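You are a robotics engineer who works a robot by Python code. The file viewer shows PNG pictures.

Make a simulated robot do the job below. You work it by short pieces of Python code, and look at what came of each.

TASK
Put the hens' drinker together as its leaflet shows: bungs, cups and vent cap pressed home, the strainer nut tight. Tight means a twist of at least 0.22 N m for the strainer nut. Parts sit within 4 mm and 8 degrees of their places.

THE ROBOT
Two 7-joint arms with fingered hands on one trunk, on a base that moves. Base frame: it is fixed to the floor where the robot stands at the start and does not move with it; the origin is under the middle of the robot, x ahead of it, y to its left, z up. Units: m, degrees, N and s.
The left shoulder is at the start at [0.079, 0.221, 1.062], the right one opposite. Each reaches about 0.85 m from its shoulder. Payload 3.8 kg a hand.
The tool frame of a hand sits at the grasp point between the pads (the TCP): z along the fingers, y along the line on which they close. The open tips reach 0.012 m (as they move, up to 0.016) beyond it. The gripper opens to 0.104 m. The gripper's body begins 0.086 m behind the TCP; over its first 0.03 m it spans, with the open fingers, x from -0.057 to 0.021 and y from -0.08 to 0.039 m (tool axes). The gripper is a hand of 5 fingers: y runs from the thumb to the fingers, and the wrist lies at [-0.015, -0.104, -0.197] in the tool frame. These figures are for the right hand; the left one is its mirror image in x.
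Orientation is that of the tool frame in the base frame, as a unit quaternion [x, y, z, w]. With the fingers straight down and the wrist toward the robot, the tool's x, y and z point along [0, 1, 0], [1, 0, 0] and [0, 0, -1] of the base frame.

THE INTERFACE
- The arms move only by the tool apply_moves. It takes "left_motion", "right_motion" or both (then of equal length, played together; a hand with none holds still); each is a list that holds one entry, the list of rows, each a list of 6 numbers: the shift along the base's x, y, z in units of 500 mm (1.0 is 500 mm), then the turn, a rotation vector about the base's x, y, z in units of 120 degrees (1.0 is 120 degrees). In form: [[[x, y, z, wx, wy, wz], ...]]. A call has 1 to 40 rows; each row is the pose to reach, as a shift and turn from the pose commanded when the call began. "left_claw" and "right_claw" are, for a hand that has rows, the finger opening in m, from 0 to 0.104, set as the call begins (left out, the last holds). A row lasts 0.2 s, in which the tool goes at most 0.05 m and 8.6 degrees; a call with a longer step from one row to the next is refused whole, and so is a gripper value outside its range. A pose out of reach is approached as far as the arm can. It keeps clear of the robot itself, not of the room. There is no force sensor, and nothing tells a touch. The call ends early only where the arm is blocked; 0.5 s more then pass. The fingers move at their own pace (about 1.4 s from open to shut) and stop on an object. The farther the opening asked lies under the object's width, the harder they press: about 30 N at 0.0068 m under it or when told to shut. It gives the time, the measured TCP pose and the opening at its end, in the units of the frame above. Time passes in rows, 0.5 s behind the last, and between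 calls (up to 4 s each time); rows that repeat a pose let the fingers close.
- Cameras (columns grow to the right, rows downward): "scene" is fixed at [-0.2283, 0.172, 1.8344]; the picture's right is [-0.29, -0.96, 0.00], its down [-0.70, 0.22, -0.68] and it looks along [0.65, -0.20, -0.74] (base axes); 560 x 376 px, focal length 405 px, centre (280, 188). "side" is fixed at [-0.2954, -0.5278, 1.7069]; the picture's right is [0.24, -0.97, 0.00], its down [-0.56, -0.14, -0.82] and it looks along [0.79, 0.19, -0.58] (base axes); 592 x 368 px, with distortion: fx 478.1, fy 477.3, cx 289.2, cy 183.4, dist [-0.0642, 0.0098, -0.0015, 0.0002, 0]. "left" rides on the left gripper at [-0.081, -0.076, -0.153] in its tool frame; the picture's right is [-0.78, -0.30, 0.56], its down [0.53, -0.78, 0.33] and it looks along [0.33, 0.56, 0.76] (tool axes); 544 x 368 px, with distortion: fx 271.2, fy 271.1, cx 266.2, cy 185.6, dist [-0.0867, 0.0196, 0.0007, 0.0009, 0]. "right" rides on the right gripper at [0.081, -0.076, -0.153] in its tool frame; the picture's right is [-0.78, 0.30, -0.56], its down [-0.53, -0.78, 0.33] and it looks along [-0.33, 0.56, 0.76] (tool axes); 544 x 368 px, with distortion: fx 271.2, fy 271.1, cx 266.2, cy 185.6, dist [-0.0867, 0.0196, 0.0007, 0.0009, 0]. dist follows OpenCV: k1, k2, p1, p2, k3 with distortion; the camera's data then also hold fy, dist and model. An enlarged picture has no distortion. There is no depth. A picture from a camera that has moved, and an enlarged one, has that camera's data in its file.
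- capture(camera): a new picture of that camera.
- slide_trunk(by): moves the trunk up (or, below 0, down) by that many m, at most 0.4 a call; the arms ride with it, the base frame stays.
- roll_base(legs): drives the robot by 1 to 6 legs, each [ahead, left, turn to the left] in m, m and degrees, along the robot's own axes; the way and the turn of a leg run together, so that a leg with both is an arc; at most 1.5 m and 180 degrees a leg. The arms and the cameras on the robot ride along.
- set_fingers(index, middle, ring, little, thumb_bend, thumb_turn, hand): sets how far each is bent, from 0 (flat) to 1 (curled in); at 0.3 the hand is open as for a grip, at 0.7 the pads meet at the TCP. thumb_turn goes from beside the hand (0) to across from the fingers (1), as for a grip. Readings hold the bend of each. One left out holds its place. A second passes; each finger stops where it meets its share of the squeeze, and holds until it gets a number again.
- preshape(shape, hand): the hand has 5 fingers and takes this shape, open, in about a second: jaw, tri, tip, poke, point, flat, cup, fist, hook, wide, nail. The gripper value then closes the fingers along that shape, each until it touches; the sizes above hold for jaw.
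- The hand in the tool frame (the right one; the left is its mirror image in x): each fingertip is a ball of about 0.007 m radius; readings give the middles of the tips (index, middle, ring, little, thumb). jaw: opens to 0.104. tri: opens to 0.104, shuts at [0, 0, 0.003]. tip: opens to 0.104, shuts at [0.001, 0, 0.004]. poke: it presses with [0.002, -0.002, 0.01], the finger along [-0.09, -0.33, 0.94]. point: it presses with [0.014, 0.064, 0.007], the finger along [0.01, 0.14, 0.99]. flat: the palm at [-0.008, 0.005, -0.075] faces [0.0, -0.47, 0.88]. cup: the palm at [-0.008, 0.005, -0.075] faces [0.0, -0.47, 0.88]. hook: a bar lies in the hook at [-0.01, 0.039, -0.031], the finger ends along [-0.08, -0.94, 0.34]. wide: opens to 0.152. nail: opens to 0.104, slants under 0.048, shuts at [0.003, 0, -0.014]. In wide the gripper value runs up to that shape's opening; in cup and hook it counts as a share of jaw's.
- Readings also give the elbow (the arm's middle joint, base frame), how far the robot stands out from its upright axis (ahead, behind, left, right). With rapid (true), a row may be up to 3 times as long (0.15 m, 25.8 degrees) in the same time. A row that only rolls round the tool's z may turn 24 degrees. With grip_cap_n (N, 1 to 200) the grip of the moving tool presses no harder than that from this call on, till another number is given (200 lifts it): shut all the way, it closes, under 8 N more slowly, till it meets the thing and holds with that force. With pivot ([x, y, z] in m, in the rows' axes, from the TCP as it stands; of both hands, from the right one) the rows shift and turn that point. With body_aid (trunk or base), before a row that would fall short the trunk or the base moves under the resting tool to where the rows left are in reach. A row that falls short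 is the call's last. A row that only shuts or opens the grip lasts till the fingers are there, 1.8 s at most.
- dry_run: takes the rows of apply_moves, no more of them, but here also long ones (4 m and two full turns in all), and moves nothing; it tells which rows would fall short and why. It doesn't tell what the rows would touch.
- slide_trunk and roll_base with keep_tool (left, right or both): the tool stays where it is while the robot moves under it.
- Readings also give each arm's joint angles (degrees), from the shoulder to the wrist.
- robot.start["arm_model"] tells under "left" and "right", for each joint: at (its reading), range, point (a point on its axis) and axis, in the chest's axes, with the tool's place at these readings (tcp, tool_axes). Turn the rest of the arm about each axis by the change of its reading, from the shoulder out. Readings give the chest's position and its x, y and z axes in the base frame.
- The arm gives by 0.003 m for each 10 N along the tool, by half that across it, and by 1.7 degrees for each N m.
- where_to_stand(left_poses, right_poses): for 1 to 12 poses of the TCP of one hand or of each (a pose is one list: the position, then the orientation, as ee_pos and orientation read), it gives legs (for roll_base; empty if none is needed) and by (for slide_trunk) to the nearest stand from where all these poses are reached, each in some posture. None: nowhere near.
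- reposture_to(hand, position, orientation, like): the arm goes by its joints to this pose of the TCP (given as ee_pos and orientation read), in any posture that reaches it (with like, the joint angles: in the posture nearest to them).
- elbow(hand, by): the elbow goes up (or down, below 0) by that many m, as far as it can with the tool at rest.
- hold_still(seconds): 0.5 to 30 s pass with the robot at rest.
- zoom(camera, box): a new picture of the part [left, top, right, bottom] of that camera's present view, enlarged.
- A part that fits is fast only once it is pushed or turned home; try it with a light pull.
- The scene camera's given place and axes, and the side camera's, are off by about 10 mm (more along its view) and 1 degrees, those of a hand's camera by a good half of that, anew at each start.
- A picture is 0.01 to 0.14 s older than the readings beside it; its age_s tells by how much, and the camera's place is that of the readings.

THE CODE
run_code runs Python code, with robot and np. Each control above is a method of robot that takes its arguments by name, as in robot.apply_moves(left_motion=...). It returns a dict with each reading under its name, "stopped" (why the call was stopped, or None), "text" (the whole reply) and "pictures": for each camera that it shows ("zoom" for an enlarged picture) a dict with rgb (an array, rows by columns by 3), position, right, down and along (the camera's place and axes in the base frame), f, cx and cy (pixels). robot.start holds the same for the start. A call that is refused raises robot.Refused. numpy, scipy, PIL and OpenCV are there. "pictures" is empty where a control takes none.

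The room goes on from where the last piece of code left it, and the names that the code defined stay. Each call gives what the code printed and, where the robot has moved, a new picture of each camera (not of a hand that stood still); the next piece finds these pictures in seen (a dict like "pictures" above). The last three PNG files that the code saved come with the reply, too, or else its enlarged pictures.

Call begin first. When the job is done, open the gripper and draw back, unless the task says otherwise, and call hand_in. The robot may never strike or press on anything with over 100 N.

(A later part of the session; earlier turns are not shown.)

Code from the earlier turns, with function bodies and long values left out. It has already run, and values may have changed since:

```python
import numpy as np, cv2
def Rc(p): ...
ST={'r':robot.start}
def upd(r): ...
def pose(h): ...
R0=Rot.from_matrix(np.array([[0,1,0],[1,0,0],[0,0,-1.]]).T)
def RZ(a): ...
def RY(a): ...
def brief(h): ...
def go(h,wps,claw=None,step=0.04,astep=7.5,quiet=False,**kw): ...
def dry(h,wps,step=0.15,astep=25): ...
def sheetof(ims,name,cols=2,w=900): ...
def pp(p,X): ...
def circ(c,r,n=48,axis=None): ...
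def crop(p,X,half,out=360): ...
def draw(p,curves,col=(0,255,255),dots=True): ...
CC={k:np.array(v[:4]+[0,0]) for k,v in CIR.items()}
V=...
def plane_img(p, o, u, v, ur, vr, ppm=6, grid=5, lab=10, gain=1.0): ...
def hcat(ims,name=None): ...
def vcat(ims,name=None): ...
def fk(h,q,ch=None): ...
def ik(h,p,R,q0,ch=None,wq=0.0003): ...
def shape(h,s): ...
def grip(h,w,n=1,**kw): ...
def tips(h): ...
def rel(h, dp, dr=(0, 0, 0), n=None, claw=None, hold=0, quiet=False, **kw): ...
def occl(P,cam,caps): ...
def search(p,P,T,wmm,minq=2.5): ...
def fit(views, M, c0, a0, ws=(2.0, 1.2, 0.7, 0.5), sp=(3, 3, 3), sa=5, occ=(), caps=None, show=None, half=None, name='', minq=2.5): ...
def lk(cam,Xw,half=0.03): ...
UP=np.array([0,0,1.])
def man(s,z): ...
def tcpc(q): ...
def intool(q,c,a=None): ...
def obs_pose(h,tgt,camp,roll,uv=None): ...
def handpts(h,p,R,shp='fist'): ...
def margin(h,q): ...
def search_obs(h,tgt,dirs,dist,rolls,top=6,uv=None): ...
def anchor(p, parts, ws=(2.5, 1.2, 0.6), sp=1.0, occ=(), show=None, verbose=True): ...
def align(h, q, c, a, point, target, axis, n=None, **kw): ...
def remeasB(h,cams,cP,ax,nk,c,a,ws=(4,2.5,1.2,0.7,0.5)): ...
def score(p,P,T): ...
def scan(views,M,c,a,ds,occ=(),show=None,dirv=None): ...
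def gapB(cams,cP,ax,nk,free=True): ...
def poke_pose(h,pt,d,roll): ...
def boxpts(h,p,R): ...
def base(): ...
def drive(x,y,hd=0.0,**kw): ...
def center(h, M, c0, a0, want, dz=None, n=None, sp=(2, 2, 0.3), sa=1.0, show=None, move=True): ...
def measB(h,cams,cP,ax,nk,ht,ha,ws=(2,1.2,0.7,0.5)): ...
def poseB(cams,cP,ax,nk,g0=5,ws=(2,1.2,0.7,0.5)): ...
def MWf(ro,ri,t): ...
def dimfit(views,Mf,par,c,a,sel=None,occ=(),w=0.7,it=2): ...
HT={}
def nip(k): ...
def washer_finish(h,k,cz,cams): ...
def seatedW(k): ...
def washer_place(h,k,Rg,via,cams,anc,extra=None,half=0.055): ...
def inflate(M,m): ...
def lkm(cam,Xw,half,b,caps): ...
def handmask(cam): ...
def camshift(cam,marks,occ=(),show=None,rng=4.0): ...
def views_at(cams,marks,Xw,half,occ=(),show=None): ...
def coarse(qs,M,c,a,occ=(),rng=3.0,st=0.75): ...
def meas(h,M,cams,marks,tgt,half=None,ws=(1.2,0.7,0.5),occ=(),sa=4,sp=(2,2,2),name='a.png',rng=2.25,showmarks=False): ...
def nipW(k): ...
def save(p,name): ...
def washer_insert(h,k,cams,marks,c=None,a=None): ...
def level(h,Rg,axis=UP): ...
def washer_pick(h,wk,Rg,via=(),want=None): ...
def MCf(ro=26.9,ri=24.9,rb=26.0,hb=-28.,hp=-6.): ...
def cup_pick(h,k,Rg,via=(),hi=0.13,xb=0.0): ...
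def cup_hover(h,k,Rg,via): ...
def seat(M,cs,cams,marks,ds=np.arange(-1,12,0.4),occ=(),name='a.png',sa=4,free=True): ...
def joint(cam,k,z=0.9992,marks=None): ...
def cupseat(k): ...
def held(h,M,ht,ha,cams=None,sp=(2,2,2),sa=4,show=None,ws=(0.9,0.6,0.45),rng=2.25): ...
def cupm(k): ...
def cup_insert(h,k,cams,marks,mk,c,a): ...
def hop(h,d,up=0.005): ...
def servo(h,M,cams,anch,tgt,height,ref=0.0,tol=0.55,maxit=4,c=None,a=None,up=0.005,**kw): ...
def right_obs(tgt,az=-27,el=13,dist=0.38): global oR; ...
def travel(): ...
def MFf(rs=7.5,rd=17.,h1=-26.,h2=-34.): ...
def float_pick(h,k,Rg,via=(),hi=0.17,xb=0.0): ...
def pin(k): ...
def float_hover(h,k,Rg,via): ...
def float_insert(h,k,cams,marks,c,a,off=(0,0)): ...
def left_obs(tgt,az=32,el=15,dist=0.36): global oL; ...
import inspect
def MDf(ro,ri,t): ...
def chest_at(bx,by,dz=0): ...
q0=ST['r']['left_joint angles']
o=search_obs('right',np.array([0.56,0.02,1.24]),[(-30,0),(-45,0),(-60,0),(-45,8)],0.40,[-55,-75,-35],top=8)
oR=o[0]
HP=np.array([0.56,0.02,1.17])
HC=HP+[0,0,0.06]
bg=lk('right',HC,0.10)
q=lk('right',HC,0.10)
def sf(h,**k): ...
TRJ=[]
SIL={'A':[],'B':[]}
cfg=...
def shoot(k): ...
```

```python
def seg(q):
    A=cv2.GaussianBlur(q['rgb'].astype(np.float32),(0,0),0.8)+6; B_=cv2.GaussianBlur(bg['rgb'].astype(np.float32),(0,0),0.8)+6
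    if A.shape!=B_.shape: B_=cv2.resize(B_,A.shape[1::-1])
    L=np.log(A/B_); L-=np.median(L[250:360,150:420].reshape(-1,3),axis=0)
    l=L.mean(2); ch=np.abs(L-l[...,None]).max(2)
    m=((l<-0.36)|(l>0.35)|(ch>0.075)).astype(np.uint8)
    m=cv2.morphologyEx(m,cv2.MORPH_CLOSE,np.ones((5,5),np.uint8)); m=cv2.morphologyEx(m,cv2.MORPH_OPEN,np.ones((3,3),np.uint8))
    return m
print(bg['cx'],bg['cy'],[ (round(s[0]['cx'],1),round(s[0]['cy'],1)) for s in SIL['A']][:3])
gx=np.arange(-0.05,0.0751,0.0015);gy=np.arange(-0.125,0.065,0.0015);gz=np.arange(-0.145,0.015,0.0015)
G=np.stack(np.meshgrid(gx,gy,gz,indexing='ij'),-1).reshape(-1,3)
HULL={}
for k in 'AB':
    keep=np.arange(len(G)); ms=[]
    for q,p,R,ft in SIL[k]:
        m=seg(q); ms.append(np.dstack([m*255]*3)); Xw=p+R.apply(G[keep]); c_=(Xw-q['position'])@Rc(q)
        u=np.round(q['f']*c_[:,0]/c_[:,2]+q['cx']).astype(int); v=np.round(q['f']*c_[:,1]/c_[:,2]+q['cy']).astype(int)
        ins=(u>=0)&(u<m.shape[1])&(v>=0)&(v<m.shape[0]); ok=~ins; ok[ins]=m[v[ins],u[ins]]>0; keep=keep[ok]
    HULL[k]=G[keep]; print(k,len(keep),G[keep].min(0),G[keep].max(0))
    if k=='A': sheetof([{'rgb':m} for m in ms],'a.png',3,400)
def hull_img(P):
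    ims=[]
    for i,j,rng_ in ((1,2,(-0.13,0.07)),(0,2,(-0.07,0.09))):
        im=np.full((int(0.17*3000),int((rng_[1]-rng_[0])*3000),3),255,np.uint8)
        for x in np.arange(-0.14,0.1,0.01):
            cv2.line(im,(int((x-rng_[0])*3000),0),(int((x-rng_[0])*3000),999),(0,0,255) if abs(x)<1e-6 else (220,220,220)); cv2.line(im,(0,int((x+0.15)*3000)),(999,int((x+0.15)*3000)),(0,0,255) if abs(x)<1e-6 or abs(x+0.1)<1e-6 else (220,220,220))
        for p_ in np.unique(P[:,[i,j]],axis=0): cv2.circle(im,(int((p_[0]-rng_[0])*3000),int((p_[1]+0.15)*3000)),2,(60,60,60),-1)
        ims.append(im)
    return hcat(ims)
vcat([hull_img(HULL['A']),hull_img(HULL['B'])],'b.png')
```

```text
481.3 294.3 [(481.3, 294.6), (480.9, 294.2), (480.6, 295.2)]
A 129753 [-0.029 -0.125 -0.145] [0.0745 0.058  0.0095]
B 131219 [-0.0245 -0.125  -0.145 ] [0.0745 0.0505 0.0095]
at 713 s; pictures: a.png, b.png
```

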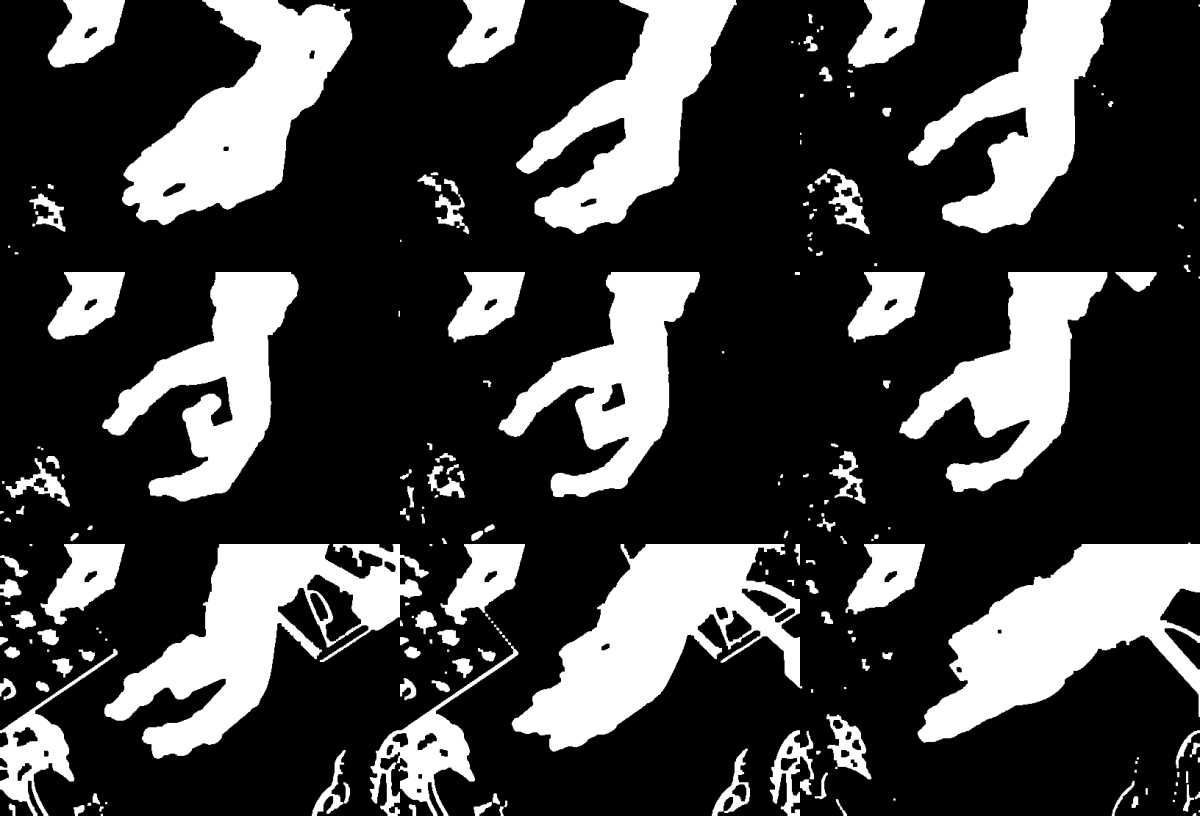

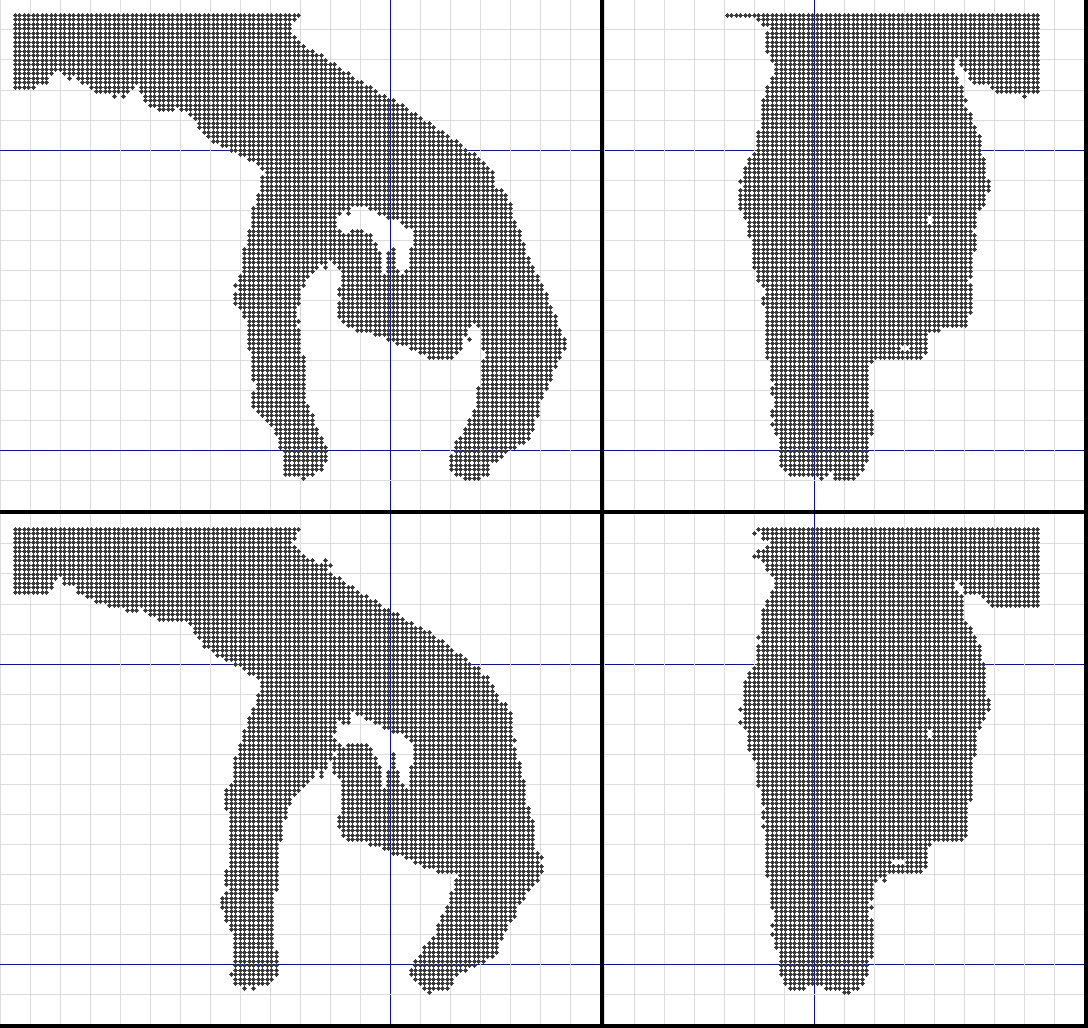

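```python
from scipy.ndimage import binary_erosion
def surf(P):
    I=np.round((P-[gx[0],gy[0],gz[0]])/0.0015).astype(int); A=np.zeros((len(gx),len(gy),len(gz)),bool); A[tuple(I.T)]=True
    S=A&~binary_erosion(A); return np.argwhere(S)*0.0015+[gx[0],gy[0],gz[0]]
HS={k:surf(HULL[k]) for k in HULL}
for k in HS: HS[k]=HS[k][~((HS[k][:,0]>0.052)&(HS[k][:,2]<-0.112))]
def upv(tx,ty): u=np.array([np.tan(np.radians(ty)),-np.tan(np.radians(tx)),-1.]); return u/np.linalg.norm(u)
def depth(P,c,u,Rr=0.060):
    d=P-c; h=d@u; r=np.linalg.norm(d-h[:,None]*u,axis=1); bad=r>Rr
    if not bad.any(): return 0.2,None
    i=np.argmin(np.where(bad,h,9)); return h[i],P[i]
def maxr(P,c,u,D):
    d=P-c; h=d@u; r=np.linalg.norm(d-h[:,None]*u,axis=1); r=np.where(h<D,r,0); i=r.argmax(); return r[i],P[i]
for k,c in (('A',np.array([0.001,-0.001,0.004])),('B',np.array([0.002,-0.0145,0.004]))):
    print(k,'rows tx; cols ty 0,4,8,12,16: max radius (mm) down to 106 mm')
    for tx in (-4,0,4,8,12,16,20):
        print(tx,[('%.0f'%(maxr(HS[k],c,upv(tx,ty),0.106)[0]*1000),(maxr(HS[k],c,upv(tx,ty),0.106)[1]*1000).round(0).astype(int).tolist()) for ty in (0,4,8,12,16)])
```

```text
A rows tx; cols ty 0,4,8,12,16: max radius (mm) down to 106 mm
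-4 [('72', [26, -60, -106]), ('68', [28, -59, -104]), ('68', [5, -60, -106]), ('72', [-2, -60, -109]), ('77', [-4, -62, -112])]
0 [('61', [18, 58, -34]), ('61', [18, 58, -34]), ('60', [18, 58, -34]), ('61', [-2, -56, -104]), ('66', [-4, -57, -107])]
4 [('64', [18, 58, -34]), ('63', [18, 58, -34]), ('63', [18, 58, -34]), ('62', [18, 58, -34]), ('62', [18, 58, -34])]
8 [('66', [18, 58, -34]), ('65', [18, 58, -34]), ('65', [18, 58, -34]), ('65', [18, 58, -34]), ('64', [16, 58, -35])]
12 [('68', [18, 58, -34]), ('67', [18, 58, -34]), ('67', [16, 58, -35]), ('67', [16, 58, -35]), ('66', [16, 58, -35])]
16 [('71', [55, 22, -83]), ('69', [18, 56, -40]), ('69', [16, 58, -35]), ('68', [16, 58, -35]), ('68', [16, 58, -35])]
20 [('75', [55, 22, -83]), ('71', [55, 22, -83]), ('70', [18, 56, -40]), ('70', [18, 56, -40]), ('70', [-17, 32, -82])]
B rows tx; cols ty 0,4,8,12,16: max radius (mm) down to 106 mm
-4 [('64', [21, 49, -32]), ('63', [13, 51, -31]), ('63', [13, 51, -31]), ('62', [13, 51, -31]), ('64', [-8, -56, -112])]
0 [('66', [21, 49, -34]), ('66', [13, 51, -31]), ('65', [13, 51, -31]), ('65', [13, 51, -31]), ('65', [7, 51, -32])]
4 [('69', [21, 49, -34]), ('68', [21, 49, -34]), ('68', [10, 51, -35]), ('68', [8, 51, -35]), ('68', [-17, 34, -80])]
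8 [('72', [55, 22, -85]), ('70', [21, 49, -34]), ('70', [10, 51, -35]), ('70', [10, 51, -35]), ('72', [-16, 34, -83])]
12 [('76', [54, 23, -85]), ('73', [50, 26, -83]), ('72', [10, 51, -35]), ('73', [-16, 34, -83]), ('75', [-16, 34, -83])]
16 [('80', [50, 26, -83]), ('77', [50, 26, -83]), ('77', [5, 40, -83]), ('77', [-16, 34, -83]), ('79', [-16, 34, -83])]
20 [('84', [50, 26, -83]), ('82', [22, 39, -85]), ('81', [5, 40, -83]), ('82', [5, 40, -83]), ('83', [-16, 34, -83])]
at 713 s; pictures: none, as the robot has not moved
```

```python
def carve(k):
    keep=np.arange(len(G))
    for q,p,R,ft in SIL[k]:
        m=seg(q); Xw=p+R.apply(G[keep]); c_=(Xw-q['position'])@Rc(q)
        u=np.round(q['f']*c_[:,0]/c_[:,2]+q['cx']).astype(int); v=np.round(q['f']*c_[:,1]/c_[:,2]+q['cy']).astype(int)
        ins=(u>=0)&(u<m.shape[1])&(v>=0)&(v<m.shape[0]); ok=~ins; ok[ins]=m[v[ins],u[ins]]>0; keep=keep[ok]
    HULL[k]=G[keep]; S=surf(HULL[k]); HS[k]=S[~((S[:,0]>0.052)&(S[:,2]<-0.112))]
def sweep(k,rev=False):
    SIL[k]=[]
    for yaw in (range(60,-101,-20) if rev else range(-100,61,20)):
        go('left',[(HP,RZ(yaw)*R0)],quiet=True); shoot(k)
    tips('left'); carve(k)
for i in range(2): sf('left',index=0.48,middle=0.49,thumb_bend=0.61)
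sweep('C')
shape('left','tip'); grip('left',0.042); shape('left','tip'); grip('left',0.042,n=5)
sweep('D',True)
go('left',[(HP,RZ(-20)*R0)])
vcat([hull_img(HULL['C']),hull_img(HULL['D'])],'b.png')
for k in 'ACD':
    ft=SIL[k][-1][3]; c=(ft[4]+(ft[0] if k=='D' else (ft[0]+ft[1])/2))/2; c[2]=0.005
    print(k,c,'rows tx; cols ty 0,4,8,12: max radius (mm) down to 109 mm')
    for tx in (-2,0,2,4,6,8,10):
        print(tx,[('%.1f'%(maxr(HS[k],c,upv(tx,ty),0.109)[0]*1000),(maxr(HS[k],c,upv(tx,ty),0.109)[1]*1000).round(0).astype(int).tolist()) for ty in (0,4,8,12)])
```

```text
fingers 0.0406 [0.48, 0.49, 1.0, 1.0, 0.6, 1.0] [[-0.0064, 0.0349, 0.0048], [0.012, 0.0342, 0.0041], [0.0248, -0.0099, -0.062], [0.0368, -0.0098, -0.0668], [-0.0012, -0.0195, 0.0027]]
tip 0.041 [0.54, 0.93, 0.95, 0.96, 0.54, 1.0] [[0.0002, 0.0279, 0.0038], [0.0085, -0.0037, -0.0468], [0.0248, -0.0071, -0.0553], [0.0358, -0.0082, -0.0623], [0.0005, -0.0275, 0.0035]]
left t=744.0 [0.5619 0.0219 1.1717] rot [ -0.2   0.3 -20.2] w 0.041 J [131.3, 52.5, -100.3, 100.4, 96.5, -70.9, 29.6] stopped: None
A [ 0.0012 -0.0002  0.005 ] rows tx; cols ty 0,4,8,12: max radius (mm) down to 109 mm
-2 [('69.0', [26, -60, -106]), ('65.5', [28, -59, -104]), ('65.1', [5, -60, -106]), ('69.5', [-2, -60, -109])]
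0 [('61.9', [28, -56, -103]), ('59.7', [18, 58, -34]), ('60.1', [4, -59, -104]), ('63.3', [1, -59, -106])]
2 [('61.7', [18, 58, -34]), ('61.0', [18, 58, -34]), ('60.5', [18, 58, -34]), ('60.1', [18, 58, -34])]
4 [('62.9', [18, 58, -34]), ('62.3', [18, 58, -34]), ('61.8', [18, 58, -34]), ('61.4', [18, 58, -34])]
6 [('64.0', [18, 58, -34]), ('63.5', [18, 58, -34]), ('63.0', [18, 58, -34]), ('62.6', [18, 58, -34])]
8 [('65.1', [18, 58, -34]), ('64.6', [18, 58, -34]), ('64.1', [18, 58, -34]), ('63.8', [18, 58, -34])]
10 [('66.1', [18, 58, -34]), ('65.6', [18, 58, -34]), ('65.2', [18, 58, -34]), ('64.9', [16, 58, -35])]
C [0.0008 0.0075 0.005 ] rows tx; cols ty 0,4,8,12: max radius (mm) down to 109 mm
-2 [('73.8', [18, -60, -106]), ('71.9', [10, -60, -106]), ('72.4', [7, -60, -106]), ('76.0', [-1, -60, -109])]
0 [('66.1', [19, -56, -103]), ('65.0', [7, -57, -103]), ('66.4', [2, -57, -104]), ('69.9', [2, -59, -106])]
2 [('59.9', [14, -54, -101]), ('58.6', [2, -54, -101]), ('59.8', [2, -54, -101]), ('63.7', [-2, -54, -104])]
4 [('60.2', [18, 62, -38]), ('59.5', [18, 62, -38]), ('58.9', [18, 62, -38]), ('59.2', [-8, -50, -104])]
6 [('61.5', [18, 62, -38]), ('60.9', [18, 62, -38]), ('60.3', [18, 62, -38]), ('60.1', [-1, 62, -40])]
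8 [('62.8', [18, 62, -38]), ('62.1', [18, 62, -38]), ('61.6', [18, 62, -38]), ('61.3', [-1, 62, -40])]
10 [('63.9', [18, 62, -38]), ('63.3', [18, 62, -38]), ('62.8', [18, 62, -38]), ('62.5', [-1, 62, -40])]
D [0.0003 0.0002 0.005 ] rows tx; cols ty 0,4,8,12: max radius (mm) down to 109 mm
-2 [('66.3', [25, -57, -106]), ('62.2', [18, -57, -104]), ('63.6', [7, -59, -106]), ('67.4', [-10, -54, -110])]
0 [('59.2', [56, 19, -85]), ('56.6', [14, -56, -103]), ('57.7', [2, -56, -104]), ('61.9', [1, -57, -106])]
2 [('60.3', [56, 19, -85]), ('54.4', [56, 19, -85]), ('53.0', [1, -54, -103]), ('57.3', [-8, -52, -106])]
4 [('61.5', [56, 19, -85]), ('55.8', [56, 19, -85]), ('51.9', [-11, 46, -41]), ('53.3', [-6, -52, -104])]
6 [('62.8', [56, 19, -85]), ('57.3', [56, 19, -85]), ('53.2', [-11, 46, -41]), ('54.9', [-16, 36, -82])]
8 [('64.2', [56, 19, -85]), ('58.9', [56, 19, -85]), ('54.5', [-11, 46, -41]), ('57.1', [-16, 36, -82])]
10 [('65.7', [56, 19, -85]), ('60.7', [56, 19, -85]), ('56.5', [-16, 36, -82]), ('59.2', [-16, 36, -82])]
at 744 s; pictures: scene, left, side, b.png
```

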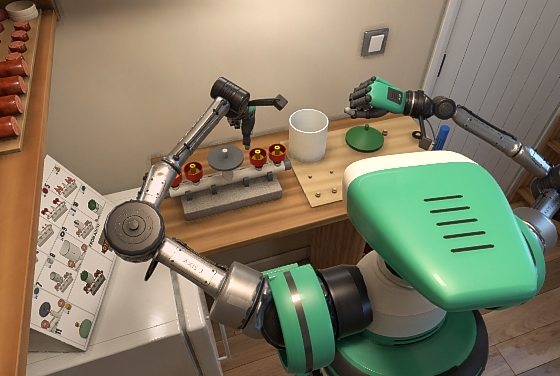

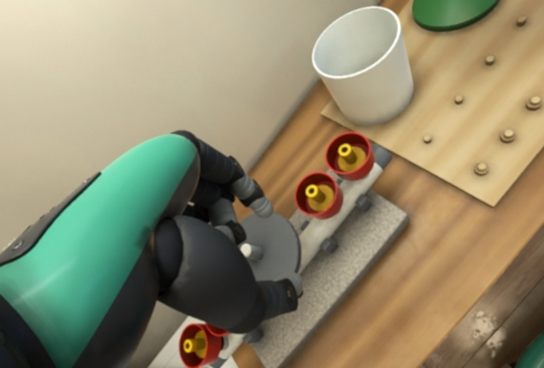

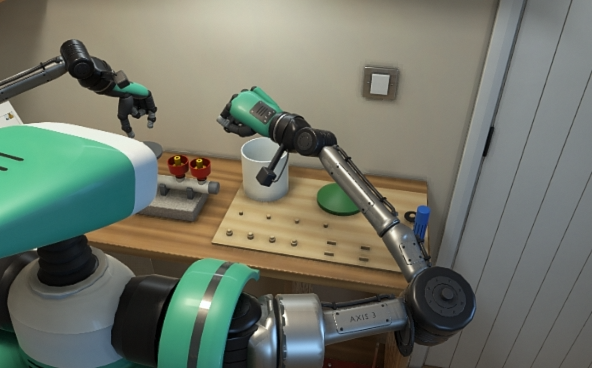

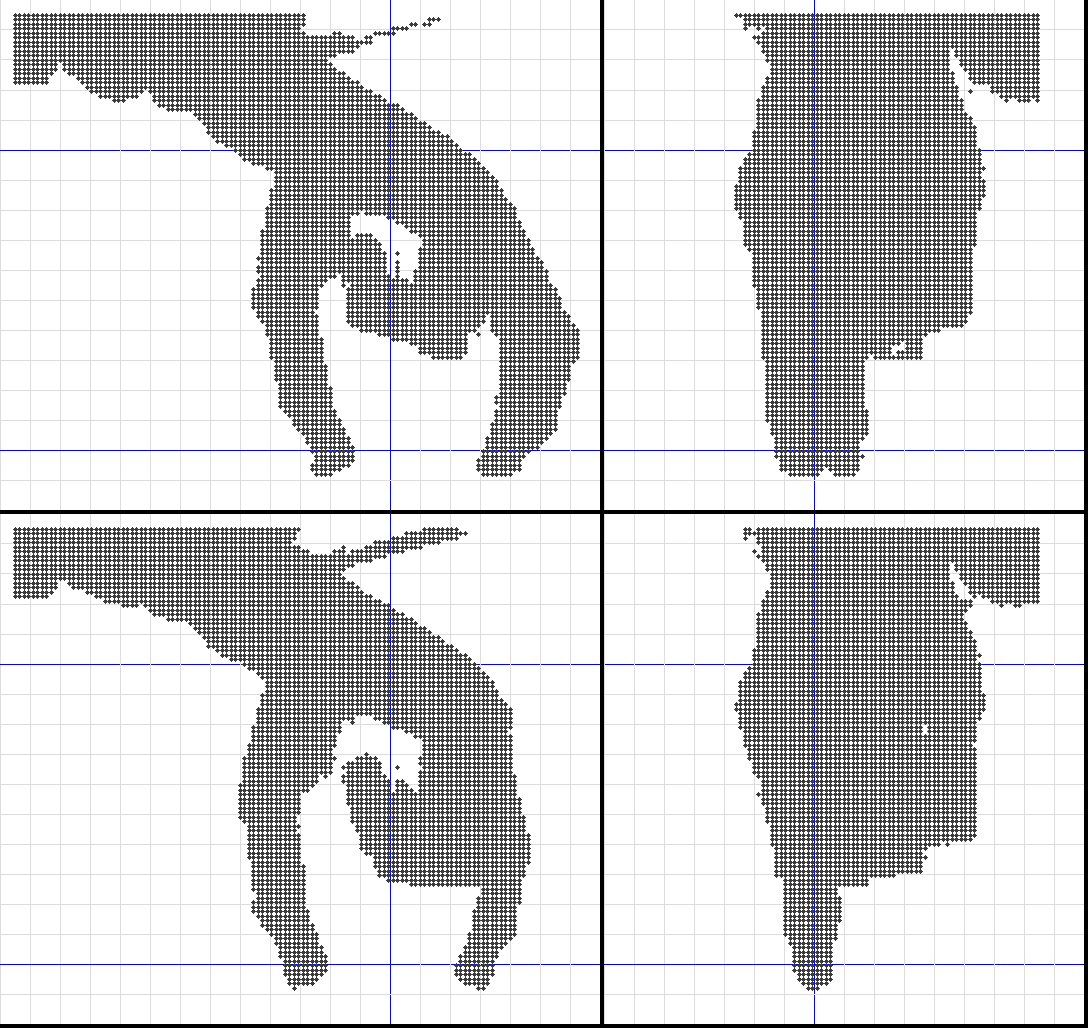

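```python
ims=[]
def prof_img(lab=''):
    q=lk('right',HC,0.11); p,R=pose('left')
    im=plane_img(q,p,R.apply([0,1,0]),R.apply([0,0,-1]),(-100,100),(-20,125),ppm=3,grid=10,lab=20,gain=1.5)
    return im['rgb'] if isinstance(im,dict) else im
go('left',[(HP,RZ(-30)*R0)])
shape('left','wide'); grip('left',0.152,n=3); tips('left'); ims.append(prof_img())
grip('left',0.126,n=3); tips('left'); ims.append(prof_img())
sf('left',index=0.05,middle=0.24,ring=0.24,little=0.1,thumb_bend=0.2); tips('left'); ims.append(prof_img())
sf('left',index=0.0,middle=0.1,ring=0.1,little=0.0,thumb_bend=0.0); tips('left'); ims.append(prof_img())
vcat([hcat(ims[:2]),hcat(ims[2:])],'a.png')
```

```text
left t=744.8 [0.5594 0.021  1.1702] rot [  0.5  -0.2 -29.7] w 0.041 J [128.8, 53.6, -98.0, 99.5, 100.5, -69.3, 18.0] stopped: None
wide 0.1516 [0.15, 0.16, 0.12, 0.0, 0.0, 1.0] [[-0.0058, 0.0824, -0.0133], [0.0108, 0.0823, -0.0126], [0.0269, 0.0844, -0.017], [0.0456, 0.0785, -0.038], [0.0004, -0.0833, -0.0148]]
wide 0.1256 [0.24, 0.24, 0.23, 0.16, 0.0, 1.0] [[-0.0064, 0.0696, -0.004], [0.0104, 0.0693, -0.0018], [0.027, 0.0696, -0.0071], [0.043, 0.0671, -0.0273], [-0.0001, -0.0699, -0.0044]]
fingers 0.1397 [0.05, 0.25, 0.24, 0.17, 0.09, 1.0] [[-0.0113, 0.0908, -0.017], [0.0104, 0.0684, 0.0029], [0.0276, 0.0681, -0.0028], [0.048, 0.0652, -0.0249], [0.0094, -0.0631, -0.0013]]
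fingers 0.1593 [0.0, 0.13, 0.1, 0.09, 0.05, 1.0] [[-0.0123, 0.0951, -0.0228], [0.0111, 0.0878, -0.0061], [0.0305, 0.0861, -0.0131], [0.0512, 0.0704, -0.0298], [0.0108, -0.0778, -0.0086]]
at 751 s; pictures: scene, left, side, a.png
```

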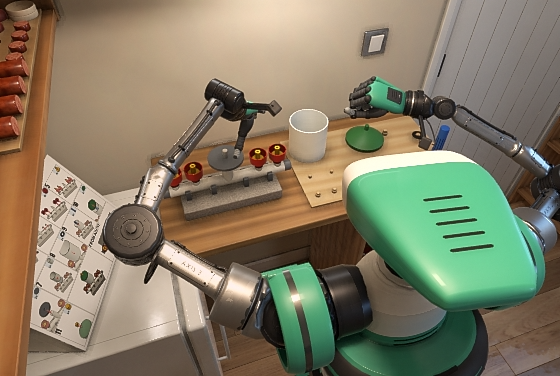

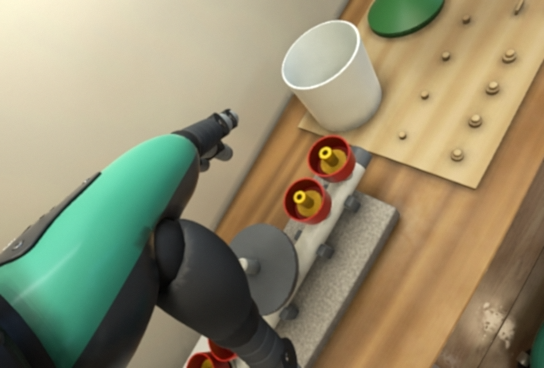

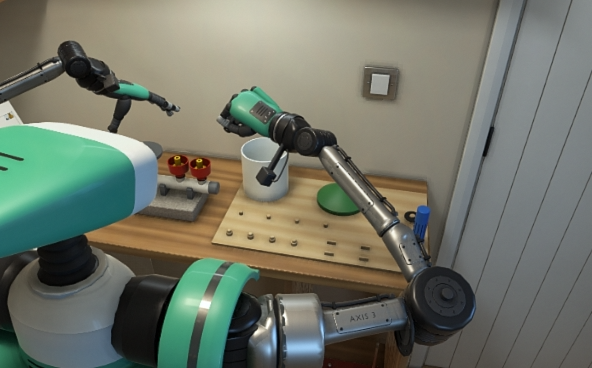

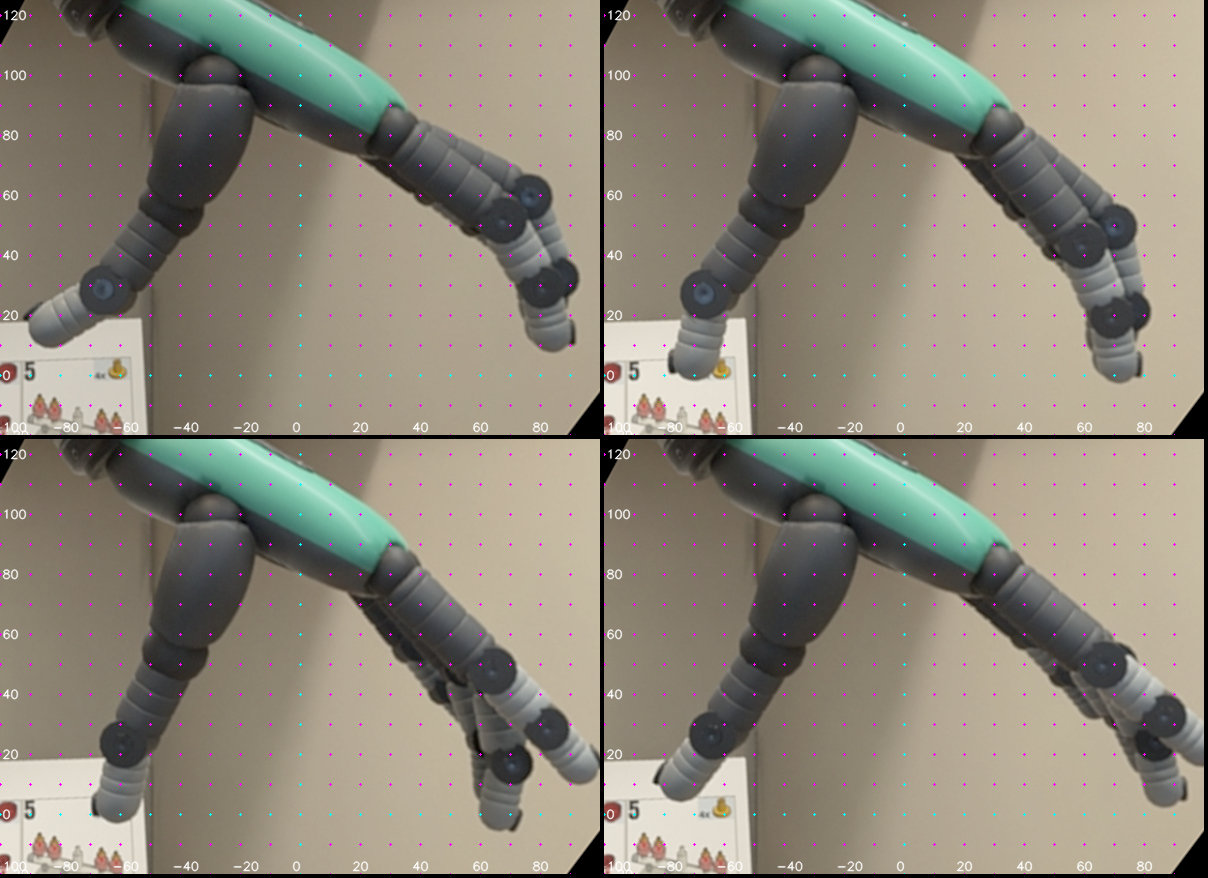

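```python
def MTf(ro,ri,H,rh=8,tf=3): return dict(prof=[(ri,0),(ro,0),(ro,-H),(rh,-H),(rh,-H+tf),(ri,-H+tf)],edges=[('c',ri,0),('c',ro-0.1,-0.1),('s',ro,-H+4,ro,-4),('c',ro-0.3,-H+0.3),('c',rh,-H+tf)],half=0.1,gain=1.0,mid=-H/2,ns=20)
MT=MTf(63,60,130); cT=CC['T'][:3].copy()
def sees(v,X,m=30):
    uv=np.atleast_2d(pp(v,np.atleast_2d(X)))[0]; H_,W_=v['rgb'].shape[:2]
    return m<uv[0]<W_-m and m<uv[1]<H_-m and (X-v['position'])@v['along']>0.05
vs=[v for v in V if sees(v,cT,150) and sees(v,cT-[0,0,0.13],100)]; print(len(vs)); sh=[]
cT,aT=fit(vs,MT,cT,UP,show=sh); sheetof(sh[:12],'a.png',4,440)
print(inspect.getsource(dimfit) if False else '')
try: print(dimfit(vs,MTf,[63,60,130,8,3],cT,aT))
except Exception as e: print('dimfit',e)
```

```text
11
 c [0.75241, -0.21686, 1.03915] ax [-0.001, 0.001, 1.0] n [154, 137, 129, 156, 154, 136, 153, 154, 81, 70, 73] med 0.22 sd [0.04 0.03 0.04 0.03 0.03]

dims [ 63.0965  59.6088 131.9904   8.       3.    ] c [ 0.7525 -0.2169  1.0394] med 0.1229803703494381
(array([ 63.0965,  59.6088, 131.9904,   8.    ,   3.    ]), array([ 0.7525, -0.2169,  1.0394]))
at 751 s; pictures: a.png
```

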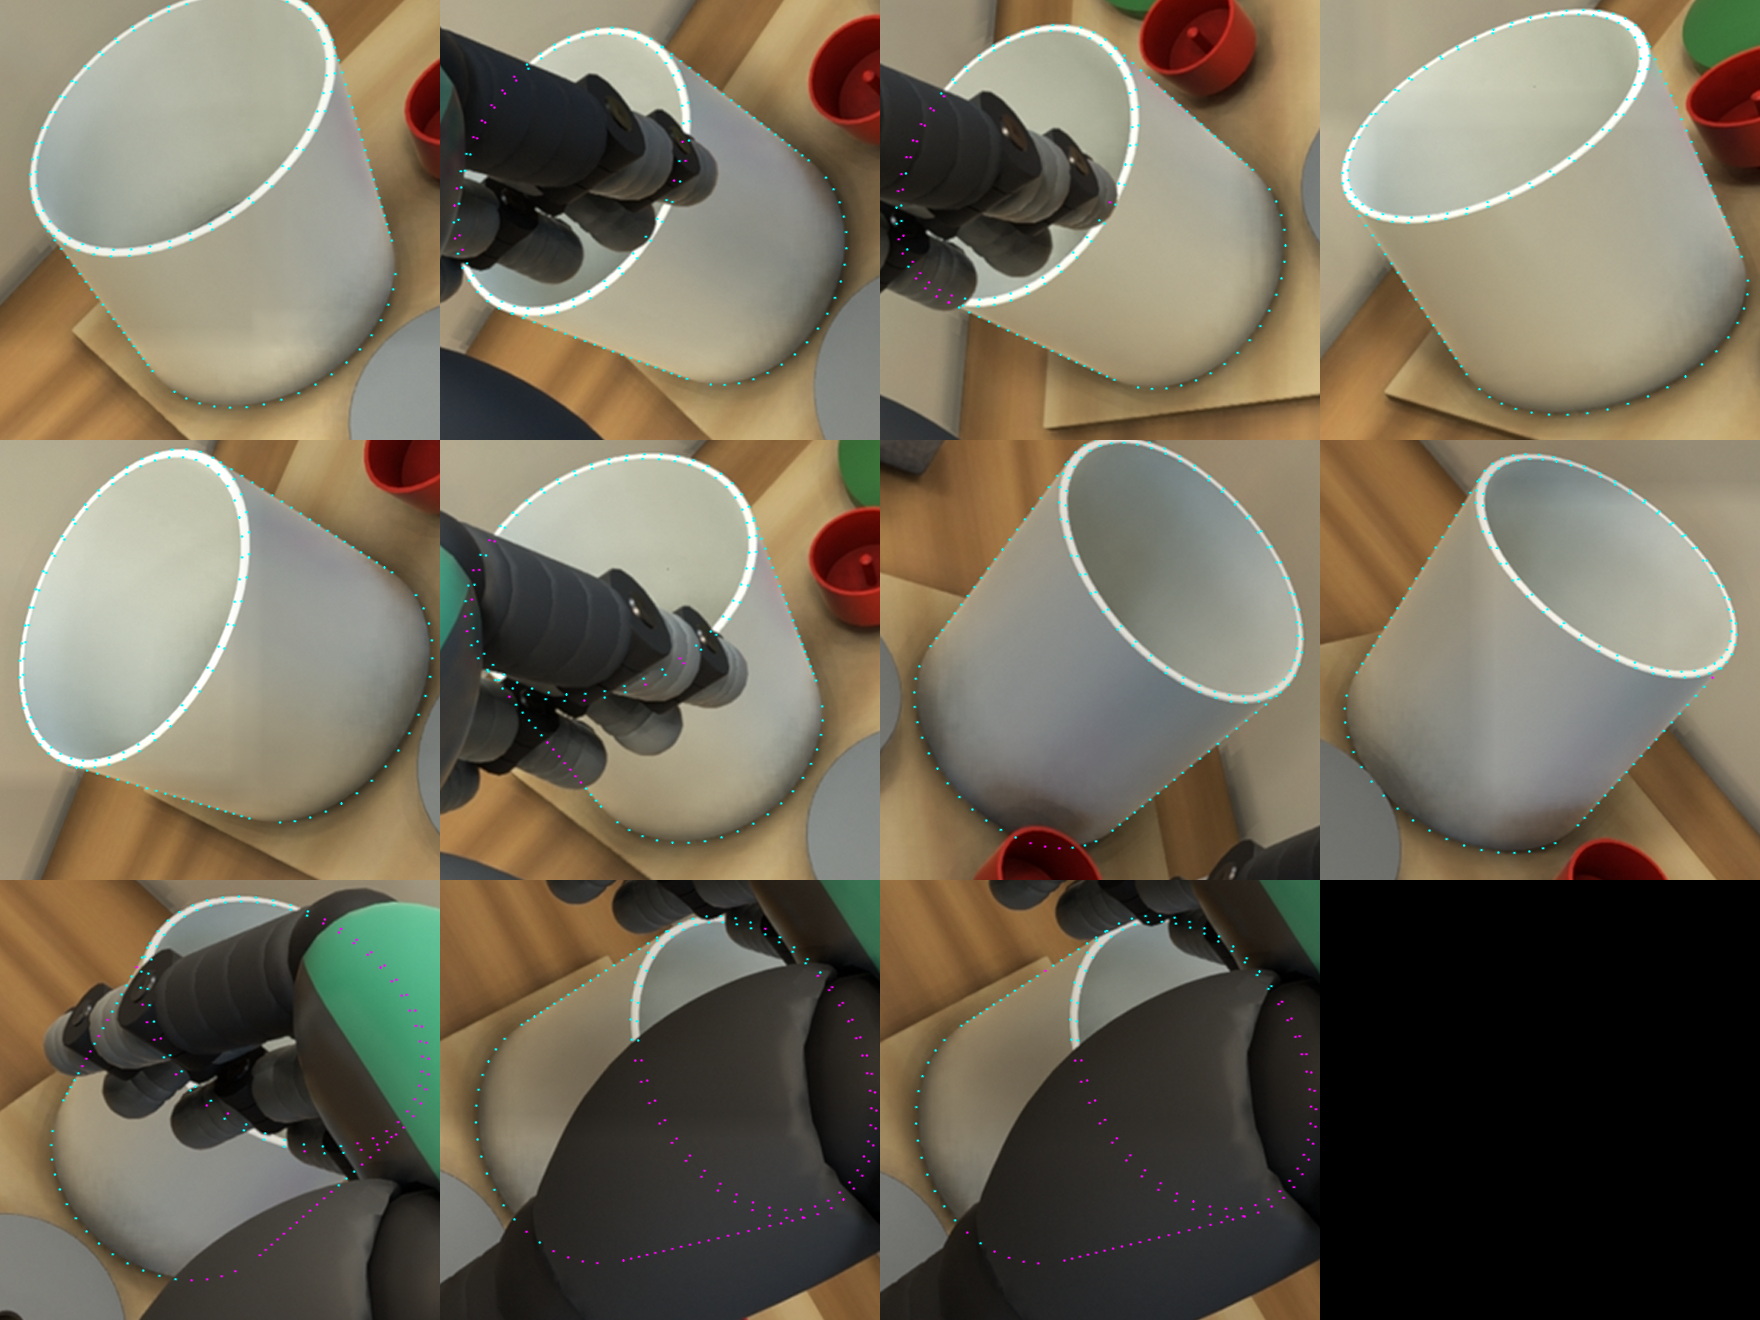

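```python
MT=MTf(63.05,59.7,130)
shape('left','wide'); grip('left',0.146,grip_cap_n=14)
b=base()
go('right',[([0.47,-0.33,1.2],RZ(40)*RY(-25)*R0),([b[0]+0.44,b[1]-0.3,1.16],RZ(15)*R0)])
go('left',[([b[0]+0.48,b[1]+0.17,1.18],RZ(-20)*R0)])
drive(0.06,-0.37)
RgT=RZ(-22)*R0; wantT=np.array([0.005,0.0,-0.013]); pTk=cT-RgT.apply(wantT)
wps=[(pTk+[-0.03,0,0.14],RgT),(pTk+[0,0,0.05],RgT,0.025)]
dry('left',wps+[(pTk,RgT)])
go('left',wps)
qs=[lk(c_,cT-[0,0,0.06],0.12) for c_ in ('left','right','side','scene')]; sh=[]
for q in qs: q['caps']=q['caps']+handmask('left')
c,a=fit(qs,MT,cT,UP,show=sh); print(intool(qs[0],c,a)); hcat([s['rgb'] for s in sh],'a.png')
```

```text
right t=755.2 [ 0.471  -0.4429  1.1614] rot [ 0.4 -0.4 15.1] w 0.0956 J [101.6, 82.1, -61.8, 118.1, 92.5, -84.0, 22.7] stopped: None
left t=756.1 [0.5101 0.0251 1.1795] rot [ -0.1  -0.2 -20. ] w 0.1453 J [135.4, 59.2, -100.1, 111.5, 96.7, -73.3, 34.3] stopped: None
base [0.0604, -0.369, 0.0] None L [0.5379, -0.1924, 1.1811] R [0.5001, -0.661, 1.1609]
every row is in reach
left fingertips at the last pose, as now bent (base frame): [[0.824, -0.26, 1.036], [0.83, -0.245, 1.034], [0.837, -0.23, 1.038], [0.837, -0.212, 1.059], [0.677, -0.195, 1.036]]
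left t=760.3 [ 0.7508 -0.2266  1.0727] rot [  0.3   0.2 -21.8] w 0.1453 J [112.0, 27.6, -101.9, 59.3, 97.8, -57.0, 10.3] stopped: None
 c [0.75333, -0.21693, 1.03901] ax [-0.004, -0.001, 1.0] n [162, 22, 10, 109] med 0.14 sd [0.06 0.07 0.11 0.04 0.05]
(array([ 0.0095, -0.0024,  0.0332]), array([ 0.0034, -0.0057, -1.    ]))
at 760 s; pictures: scene, right, left, side, a.png
```

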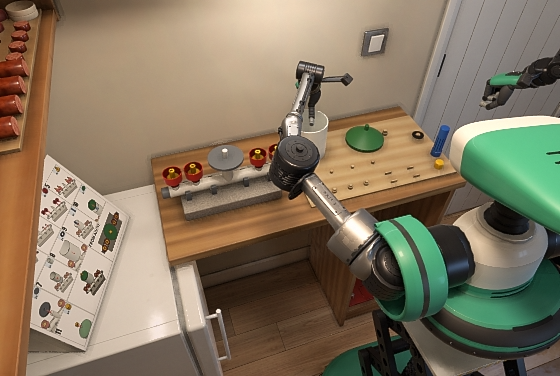

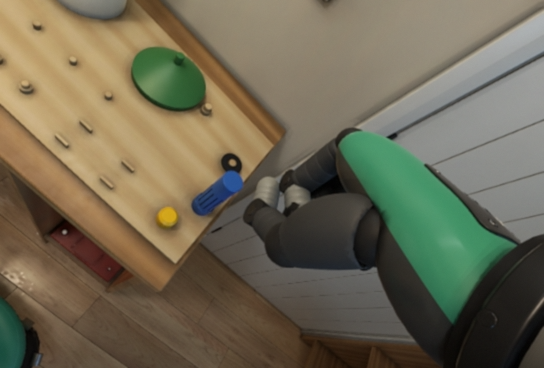

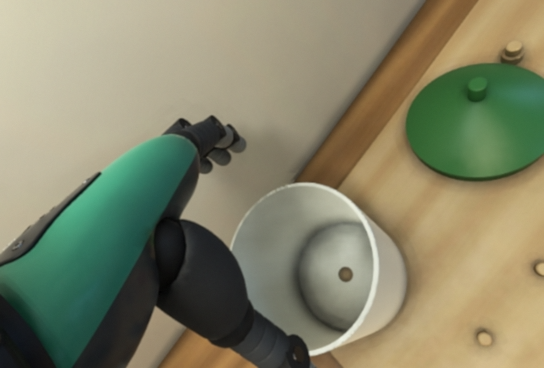

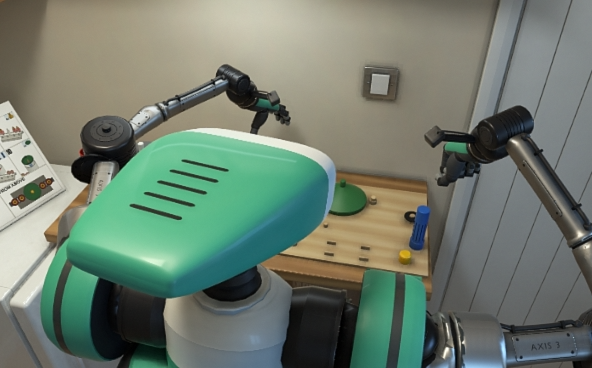

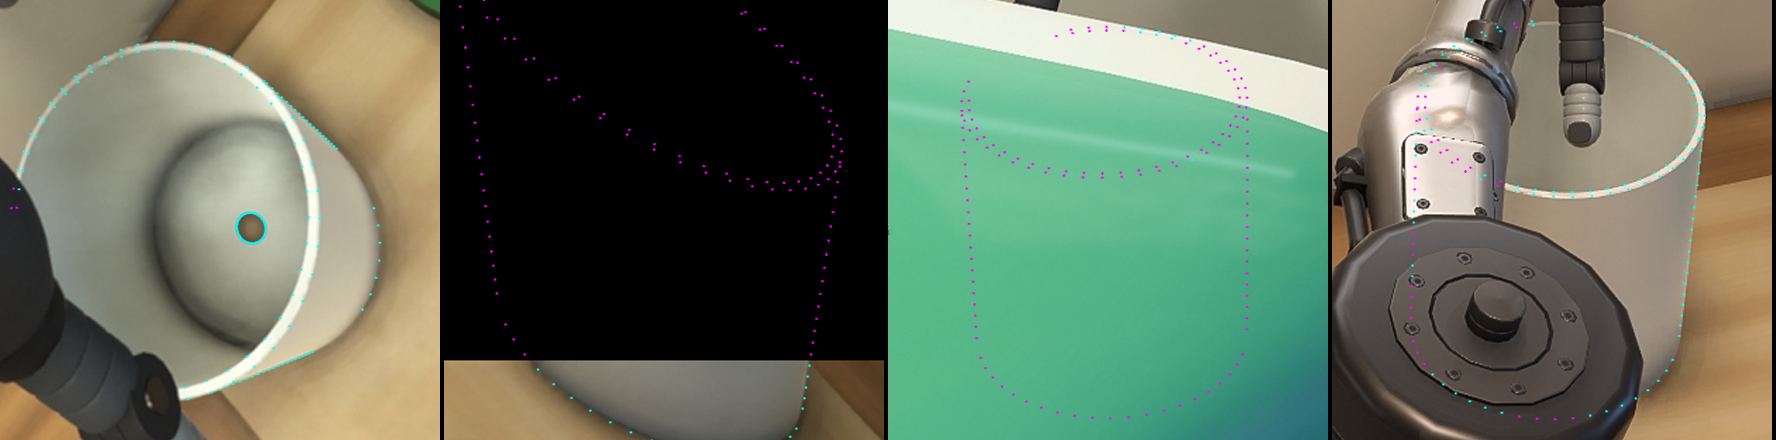

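```python
q=lk('left',cT-[0,0,0.127],0.02); save(draw(crop(q,c-[0,0,0.127],0.014,500),[circ(c-[0,0,0.127],0.008),circ(c-[0,0,0.130],0.008)]),'b.png')
def center2(h,M,c0,a0,want,dz=None,move=True,show=None,n=None):
    q=lk(h,c0+a0*M.get('mid',0)/1000,M['half']*1.2); q['caps']=q['caps']+handmask(h)
    c=coarse([q],M,c0,a0,(),2.0,1.0)
    c,a=fit([q],M,c,a0,ws=(2.5,1.5,0.8,0.5),sp=(2,2,0.3),sa=0.5,show=show); pc,Rt=tcpc(q)
    d=c-Rt.apply(want)-pc; print('  in tool',intool(q,c)*1000,'need',d*1000)
    if dz is not None: d[2]=dz
    if move: rel(h,d,n=n or max(2,int(np.linalg.norm(d)/0.005)))
    return d
center2('left',MT,cT,UP,wantT,dz=-0.024); center2('left',MT,cT,UP,wantT); sh=[]
d=center2('left',MT,cT,UP,wantT,move=False,show=sh); tips('left'); save(sh[0],'a.png')
```

```text
c [0.75338, -0.21685, 1.03919] ax [-0.004, -0.001, 1.0] n [162] med 0.07 sd [0.06 0.07 0.15 0.04 0.05]
  in tool [ 9.6188 -2.4052 33.0079] need [ -0.5219   5.4687 -45.9746]
left t=761.6 [ 0.7515 -0.2205  1.0492] rot [  0.2   0.1 -21.8] w 0.1453 J [110.0, 29.1, -102.1, 60.9, 96.4, -54.9, 10.6] stopped: None
 c [0.75305, -0.21724, 1.03973] ax [0.0, -0.001, 1.0] n [154] med 0.08 sd [0.07 0.08 0.16 0.04 0.05]
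  in tool [ 3.0569 -0.2488 11.1424] need [ -1.0189  -1.5742 -24.1491]
left t=762.9 [ 0.7495 -0.2213  1.0255] rot [  0.3   0.2 -21.8] w 0.1453 J [108.0, 30.0, -102.5, 62.9, 94.5, -52.6, 12.2] stopped: None
 c [0.75249, -0.21627, 1.03969] ax [-0.003, 0.002, 1.0] n [147] med 0.05 sd [0.07 0.07 0.16 0.04 0.05]
  in tool [  4.8948   1.067  -14.4197] need [ 0.9502 -0.503   1.4174]
wide 0.1453 [0.17, 0.18, 0.15, 0.04, 0.0, 1.0] [[-0.0057, 0.0799, -0.012], [0.011, 0.0801, -0.0094], [0.0281, 0.0809, -0.0135], [0.0438, 0.0739, -0.0341], [-0.0007, -0.0817, -0.0116]]
at 763 s; pictures: scene, left, side, b.png, a.png
```

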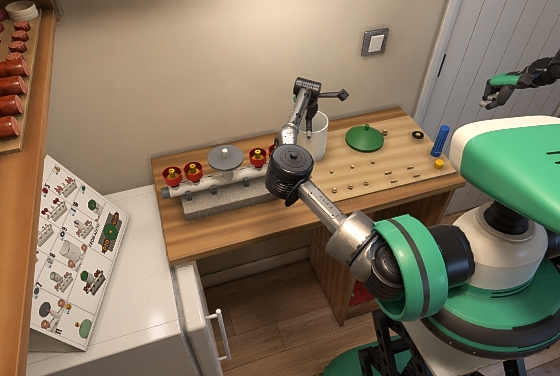

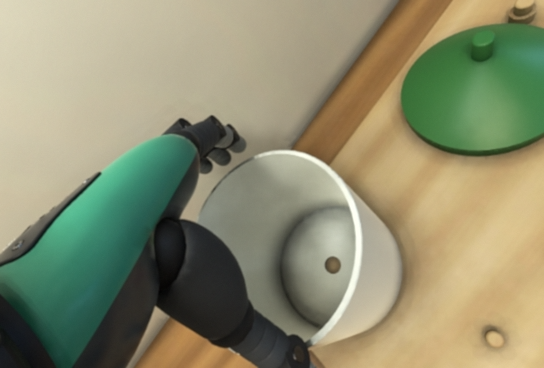

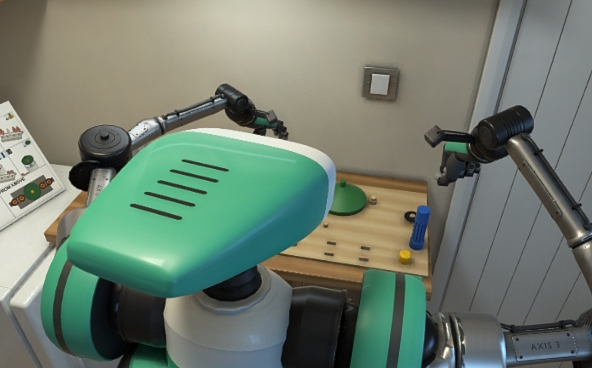

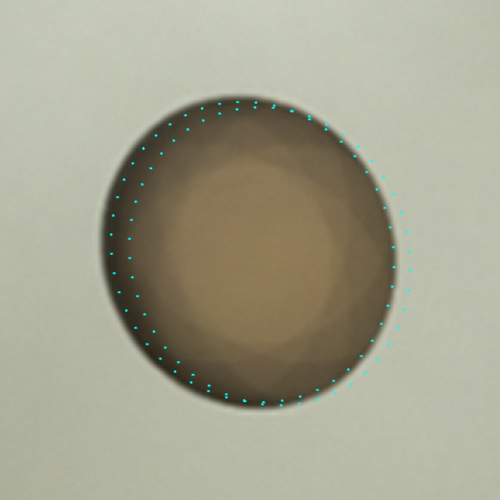

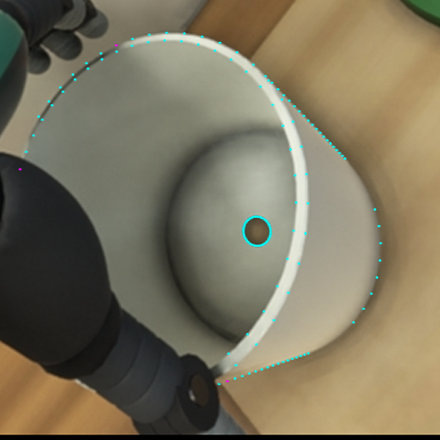

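```python
MT=MTf(63.05,59.7,130,8.3,4)
grip('left',0.0,grip_cap_n=14,n=3); tips('left')
sh=[]
HT['left']=held('left',MT,[0.005,0,-0.014],[0,0,-1],show=sh,ws=(2.0,1.0,0.6),rng=3)
rel('left',[0,0,0.015],n=5); tips('left')
HT['left']=held('left',MT,*HT['left'],show=sh,ws=(2.0,1.0,0.6),rng=3)
for i in range(3): rel('left',[0.0,0,0.01],n=2,quiet=True); rel('left',[0.0,0,-0.01],n=2,quiet=True)
tips('left')
HT['left']=held('left',MT,*HT['left'],show=sh,ws=(2.0,1.0,0.6),rng=3); hcat([s['rgb'] for s in sh],'a.png')
```

```text
wide 0.1234 [0.29, 0.28, 0.3, 0.33, 0.0, 1.0] [[-0.0066, 0.0639, -0.0011], [0.0116, 0.065, 0.0023], [0.0258, 0.0599, -0.0003], [0.0434, 0.0539, -0.0183], [-0.0012, -0.0727, -0.0063]]
 c [0.75134, -0.21747, 1.03975] ax [-0.002, 0.002, 1.0] n [144] med 0.11 sd [0.08 0.07 0.22 0.06 0.08]
  in tool mm [  4.44  -0.97 -13.41] [ 0.0045 -0.009  -0.9999]
left t=766.9 [ 0.7495 -0.2211  1.0406] rot [  0.2   0.2 -21.8] w 0.1234 J [111.6, 29.7, -104.5, 62.8, 97.4, -53.5, 11.7] stopped: None
wide 0.1234 [0.29, 0.28, 0.3, 0.32, 0.0, 1.0] [[-0.0066, 0.0639, -0.0011], [0.0113, 0.0631, 0.0021], [0.0273, 0.0592, 0.0004], [0.0427, 0.0556, -0.0178], [-0.0007, -0.0737, -0.0069]]
 c [0.75083, -0.21659, 1.05397] ax [-0.01, -0.01, 1.0] n [143] med 0.14 sd [0.09 0.07 0.28 0.07 0.1 ]
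  in tool mm [  4.27  -1.82 -13.14] [-0.0092 -0.0076 -0.9999]
wide 0.1234 [0.29, 0.28, 0.3, 0.31, 0.0, 1.0] [[-0.0066, 0.0639, -0.0011], [0.0113, 0.0631, 0.0021], [0.0273, 0.0592, 0.0004], [0.0427, 0.0557, -0.0176], [-0.0007, -0.0737, -0.0069]]
 c [0.75033, -0.21638, 1.05395] ax [-0.009, -0.01, 1.0] n [144] med 0.15 sd [0.09 0.07 0.28 0.08 0.1 ]
  in tool mm [  4.26  -1.89 -13.02] [-0.0087 -0.0083 -0.9999]
at 772 s; pictures: scene, left, side, a.png
```

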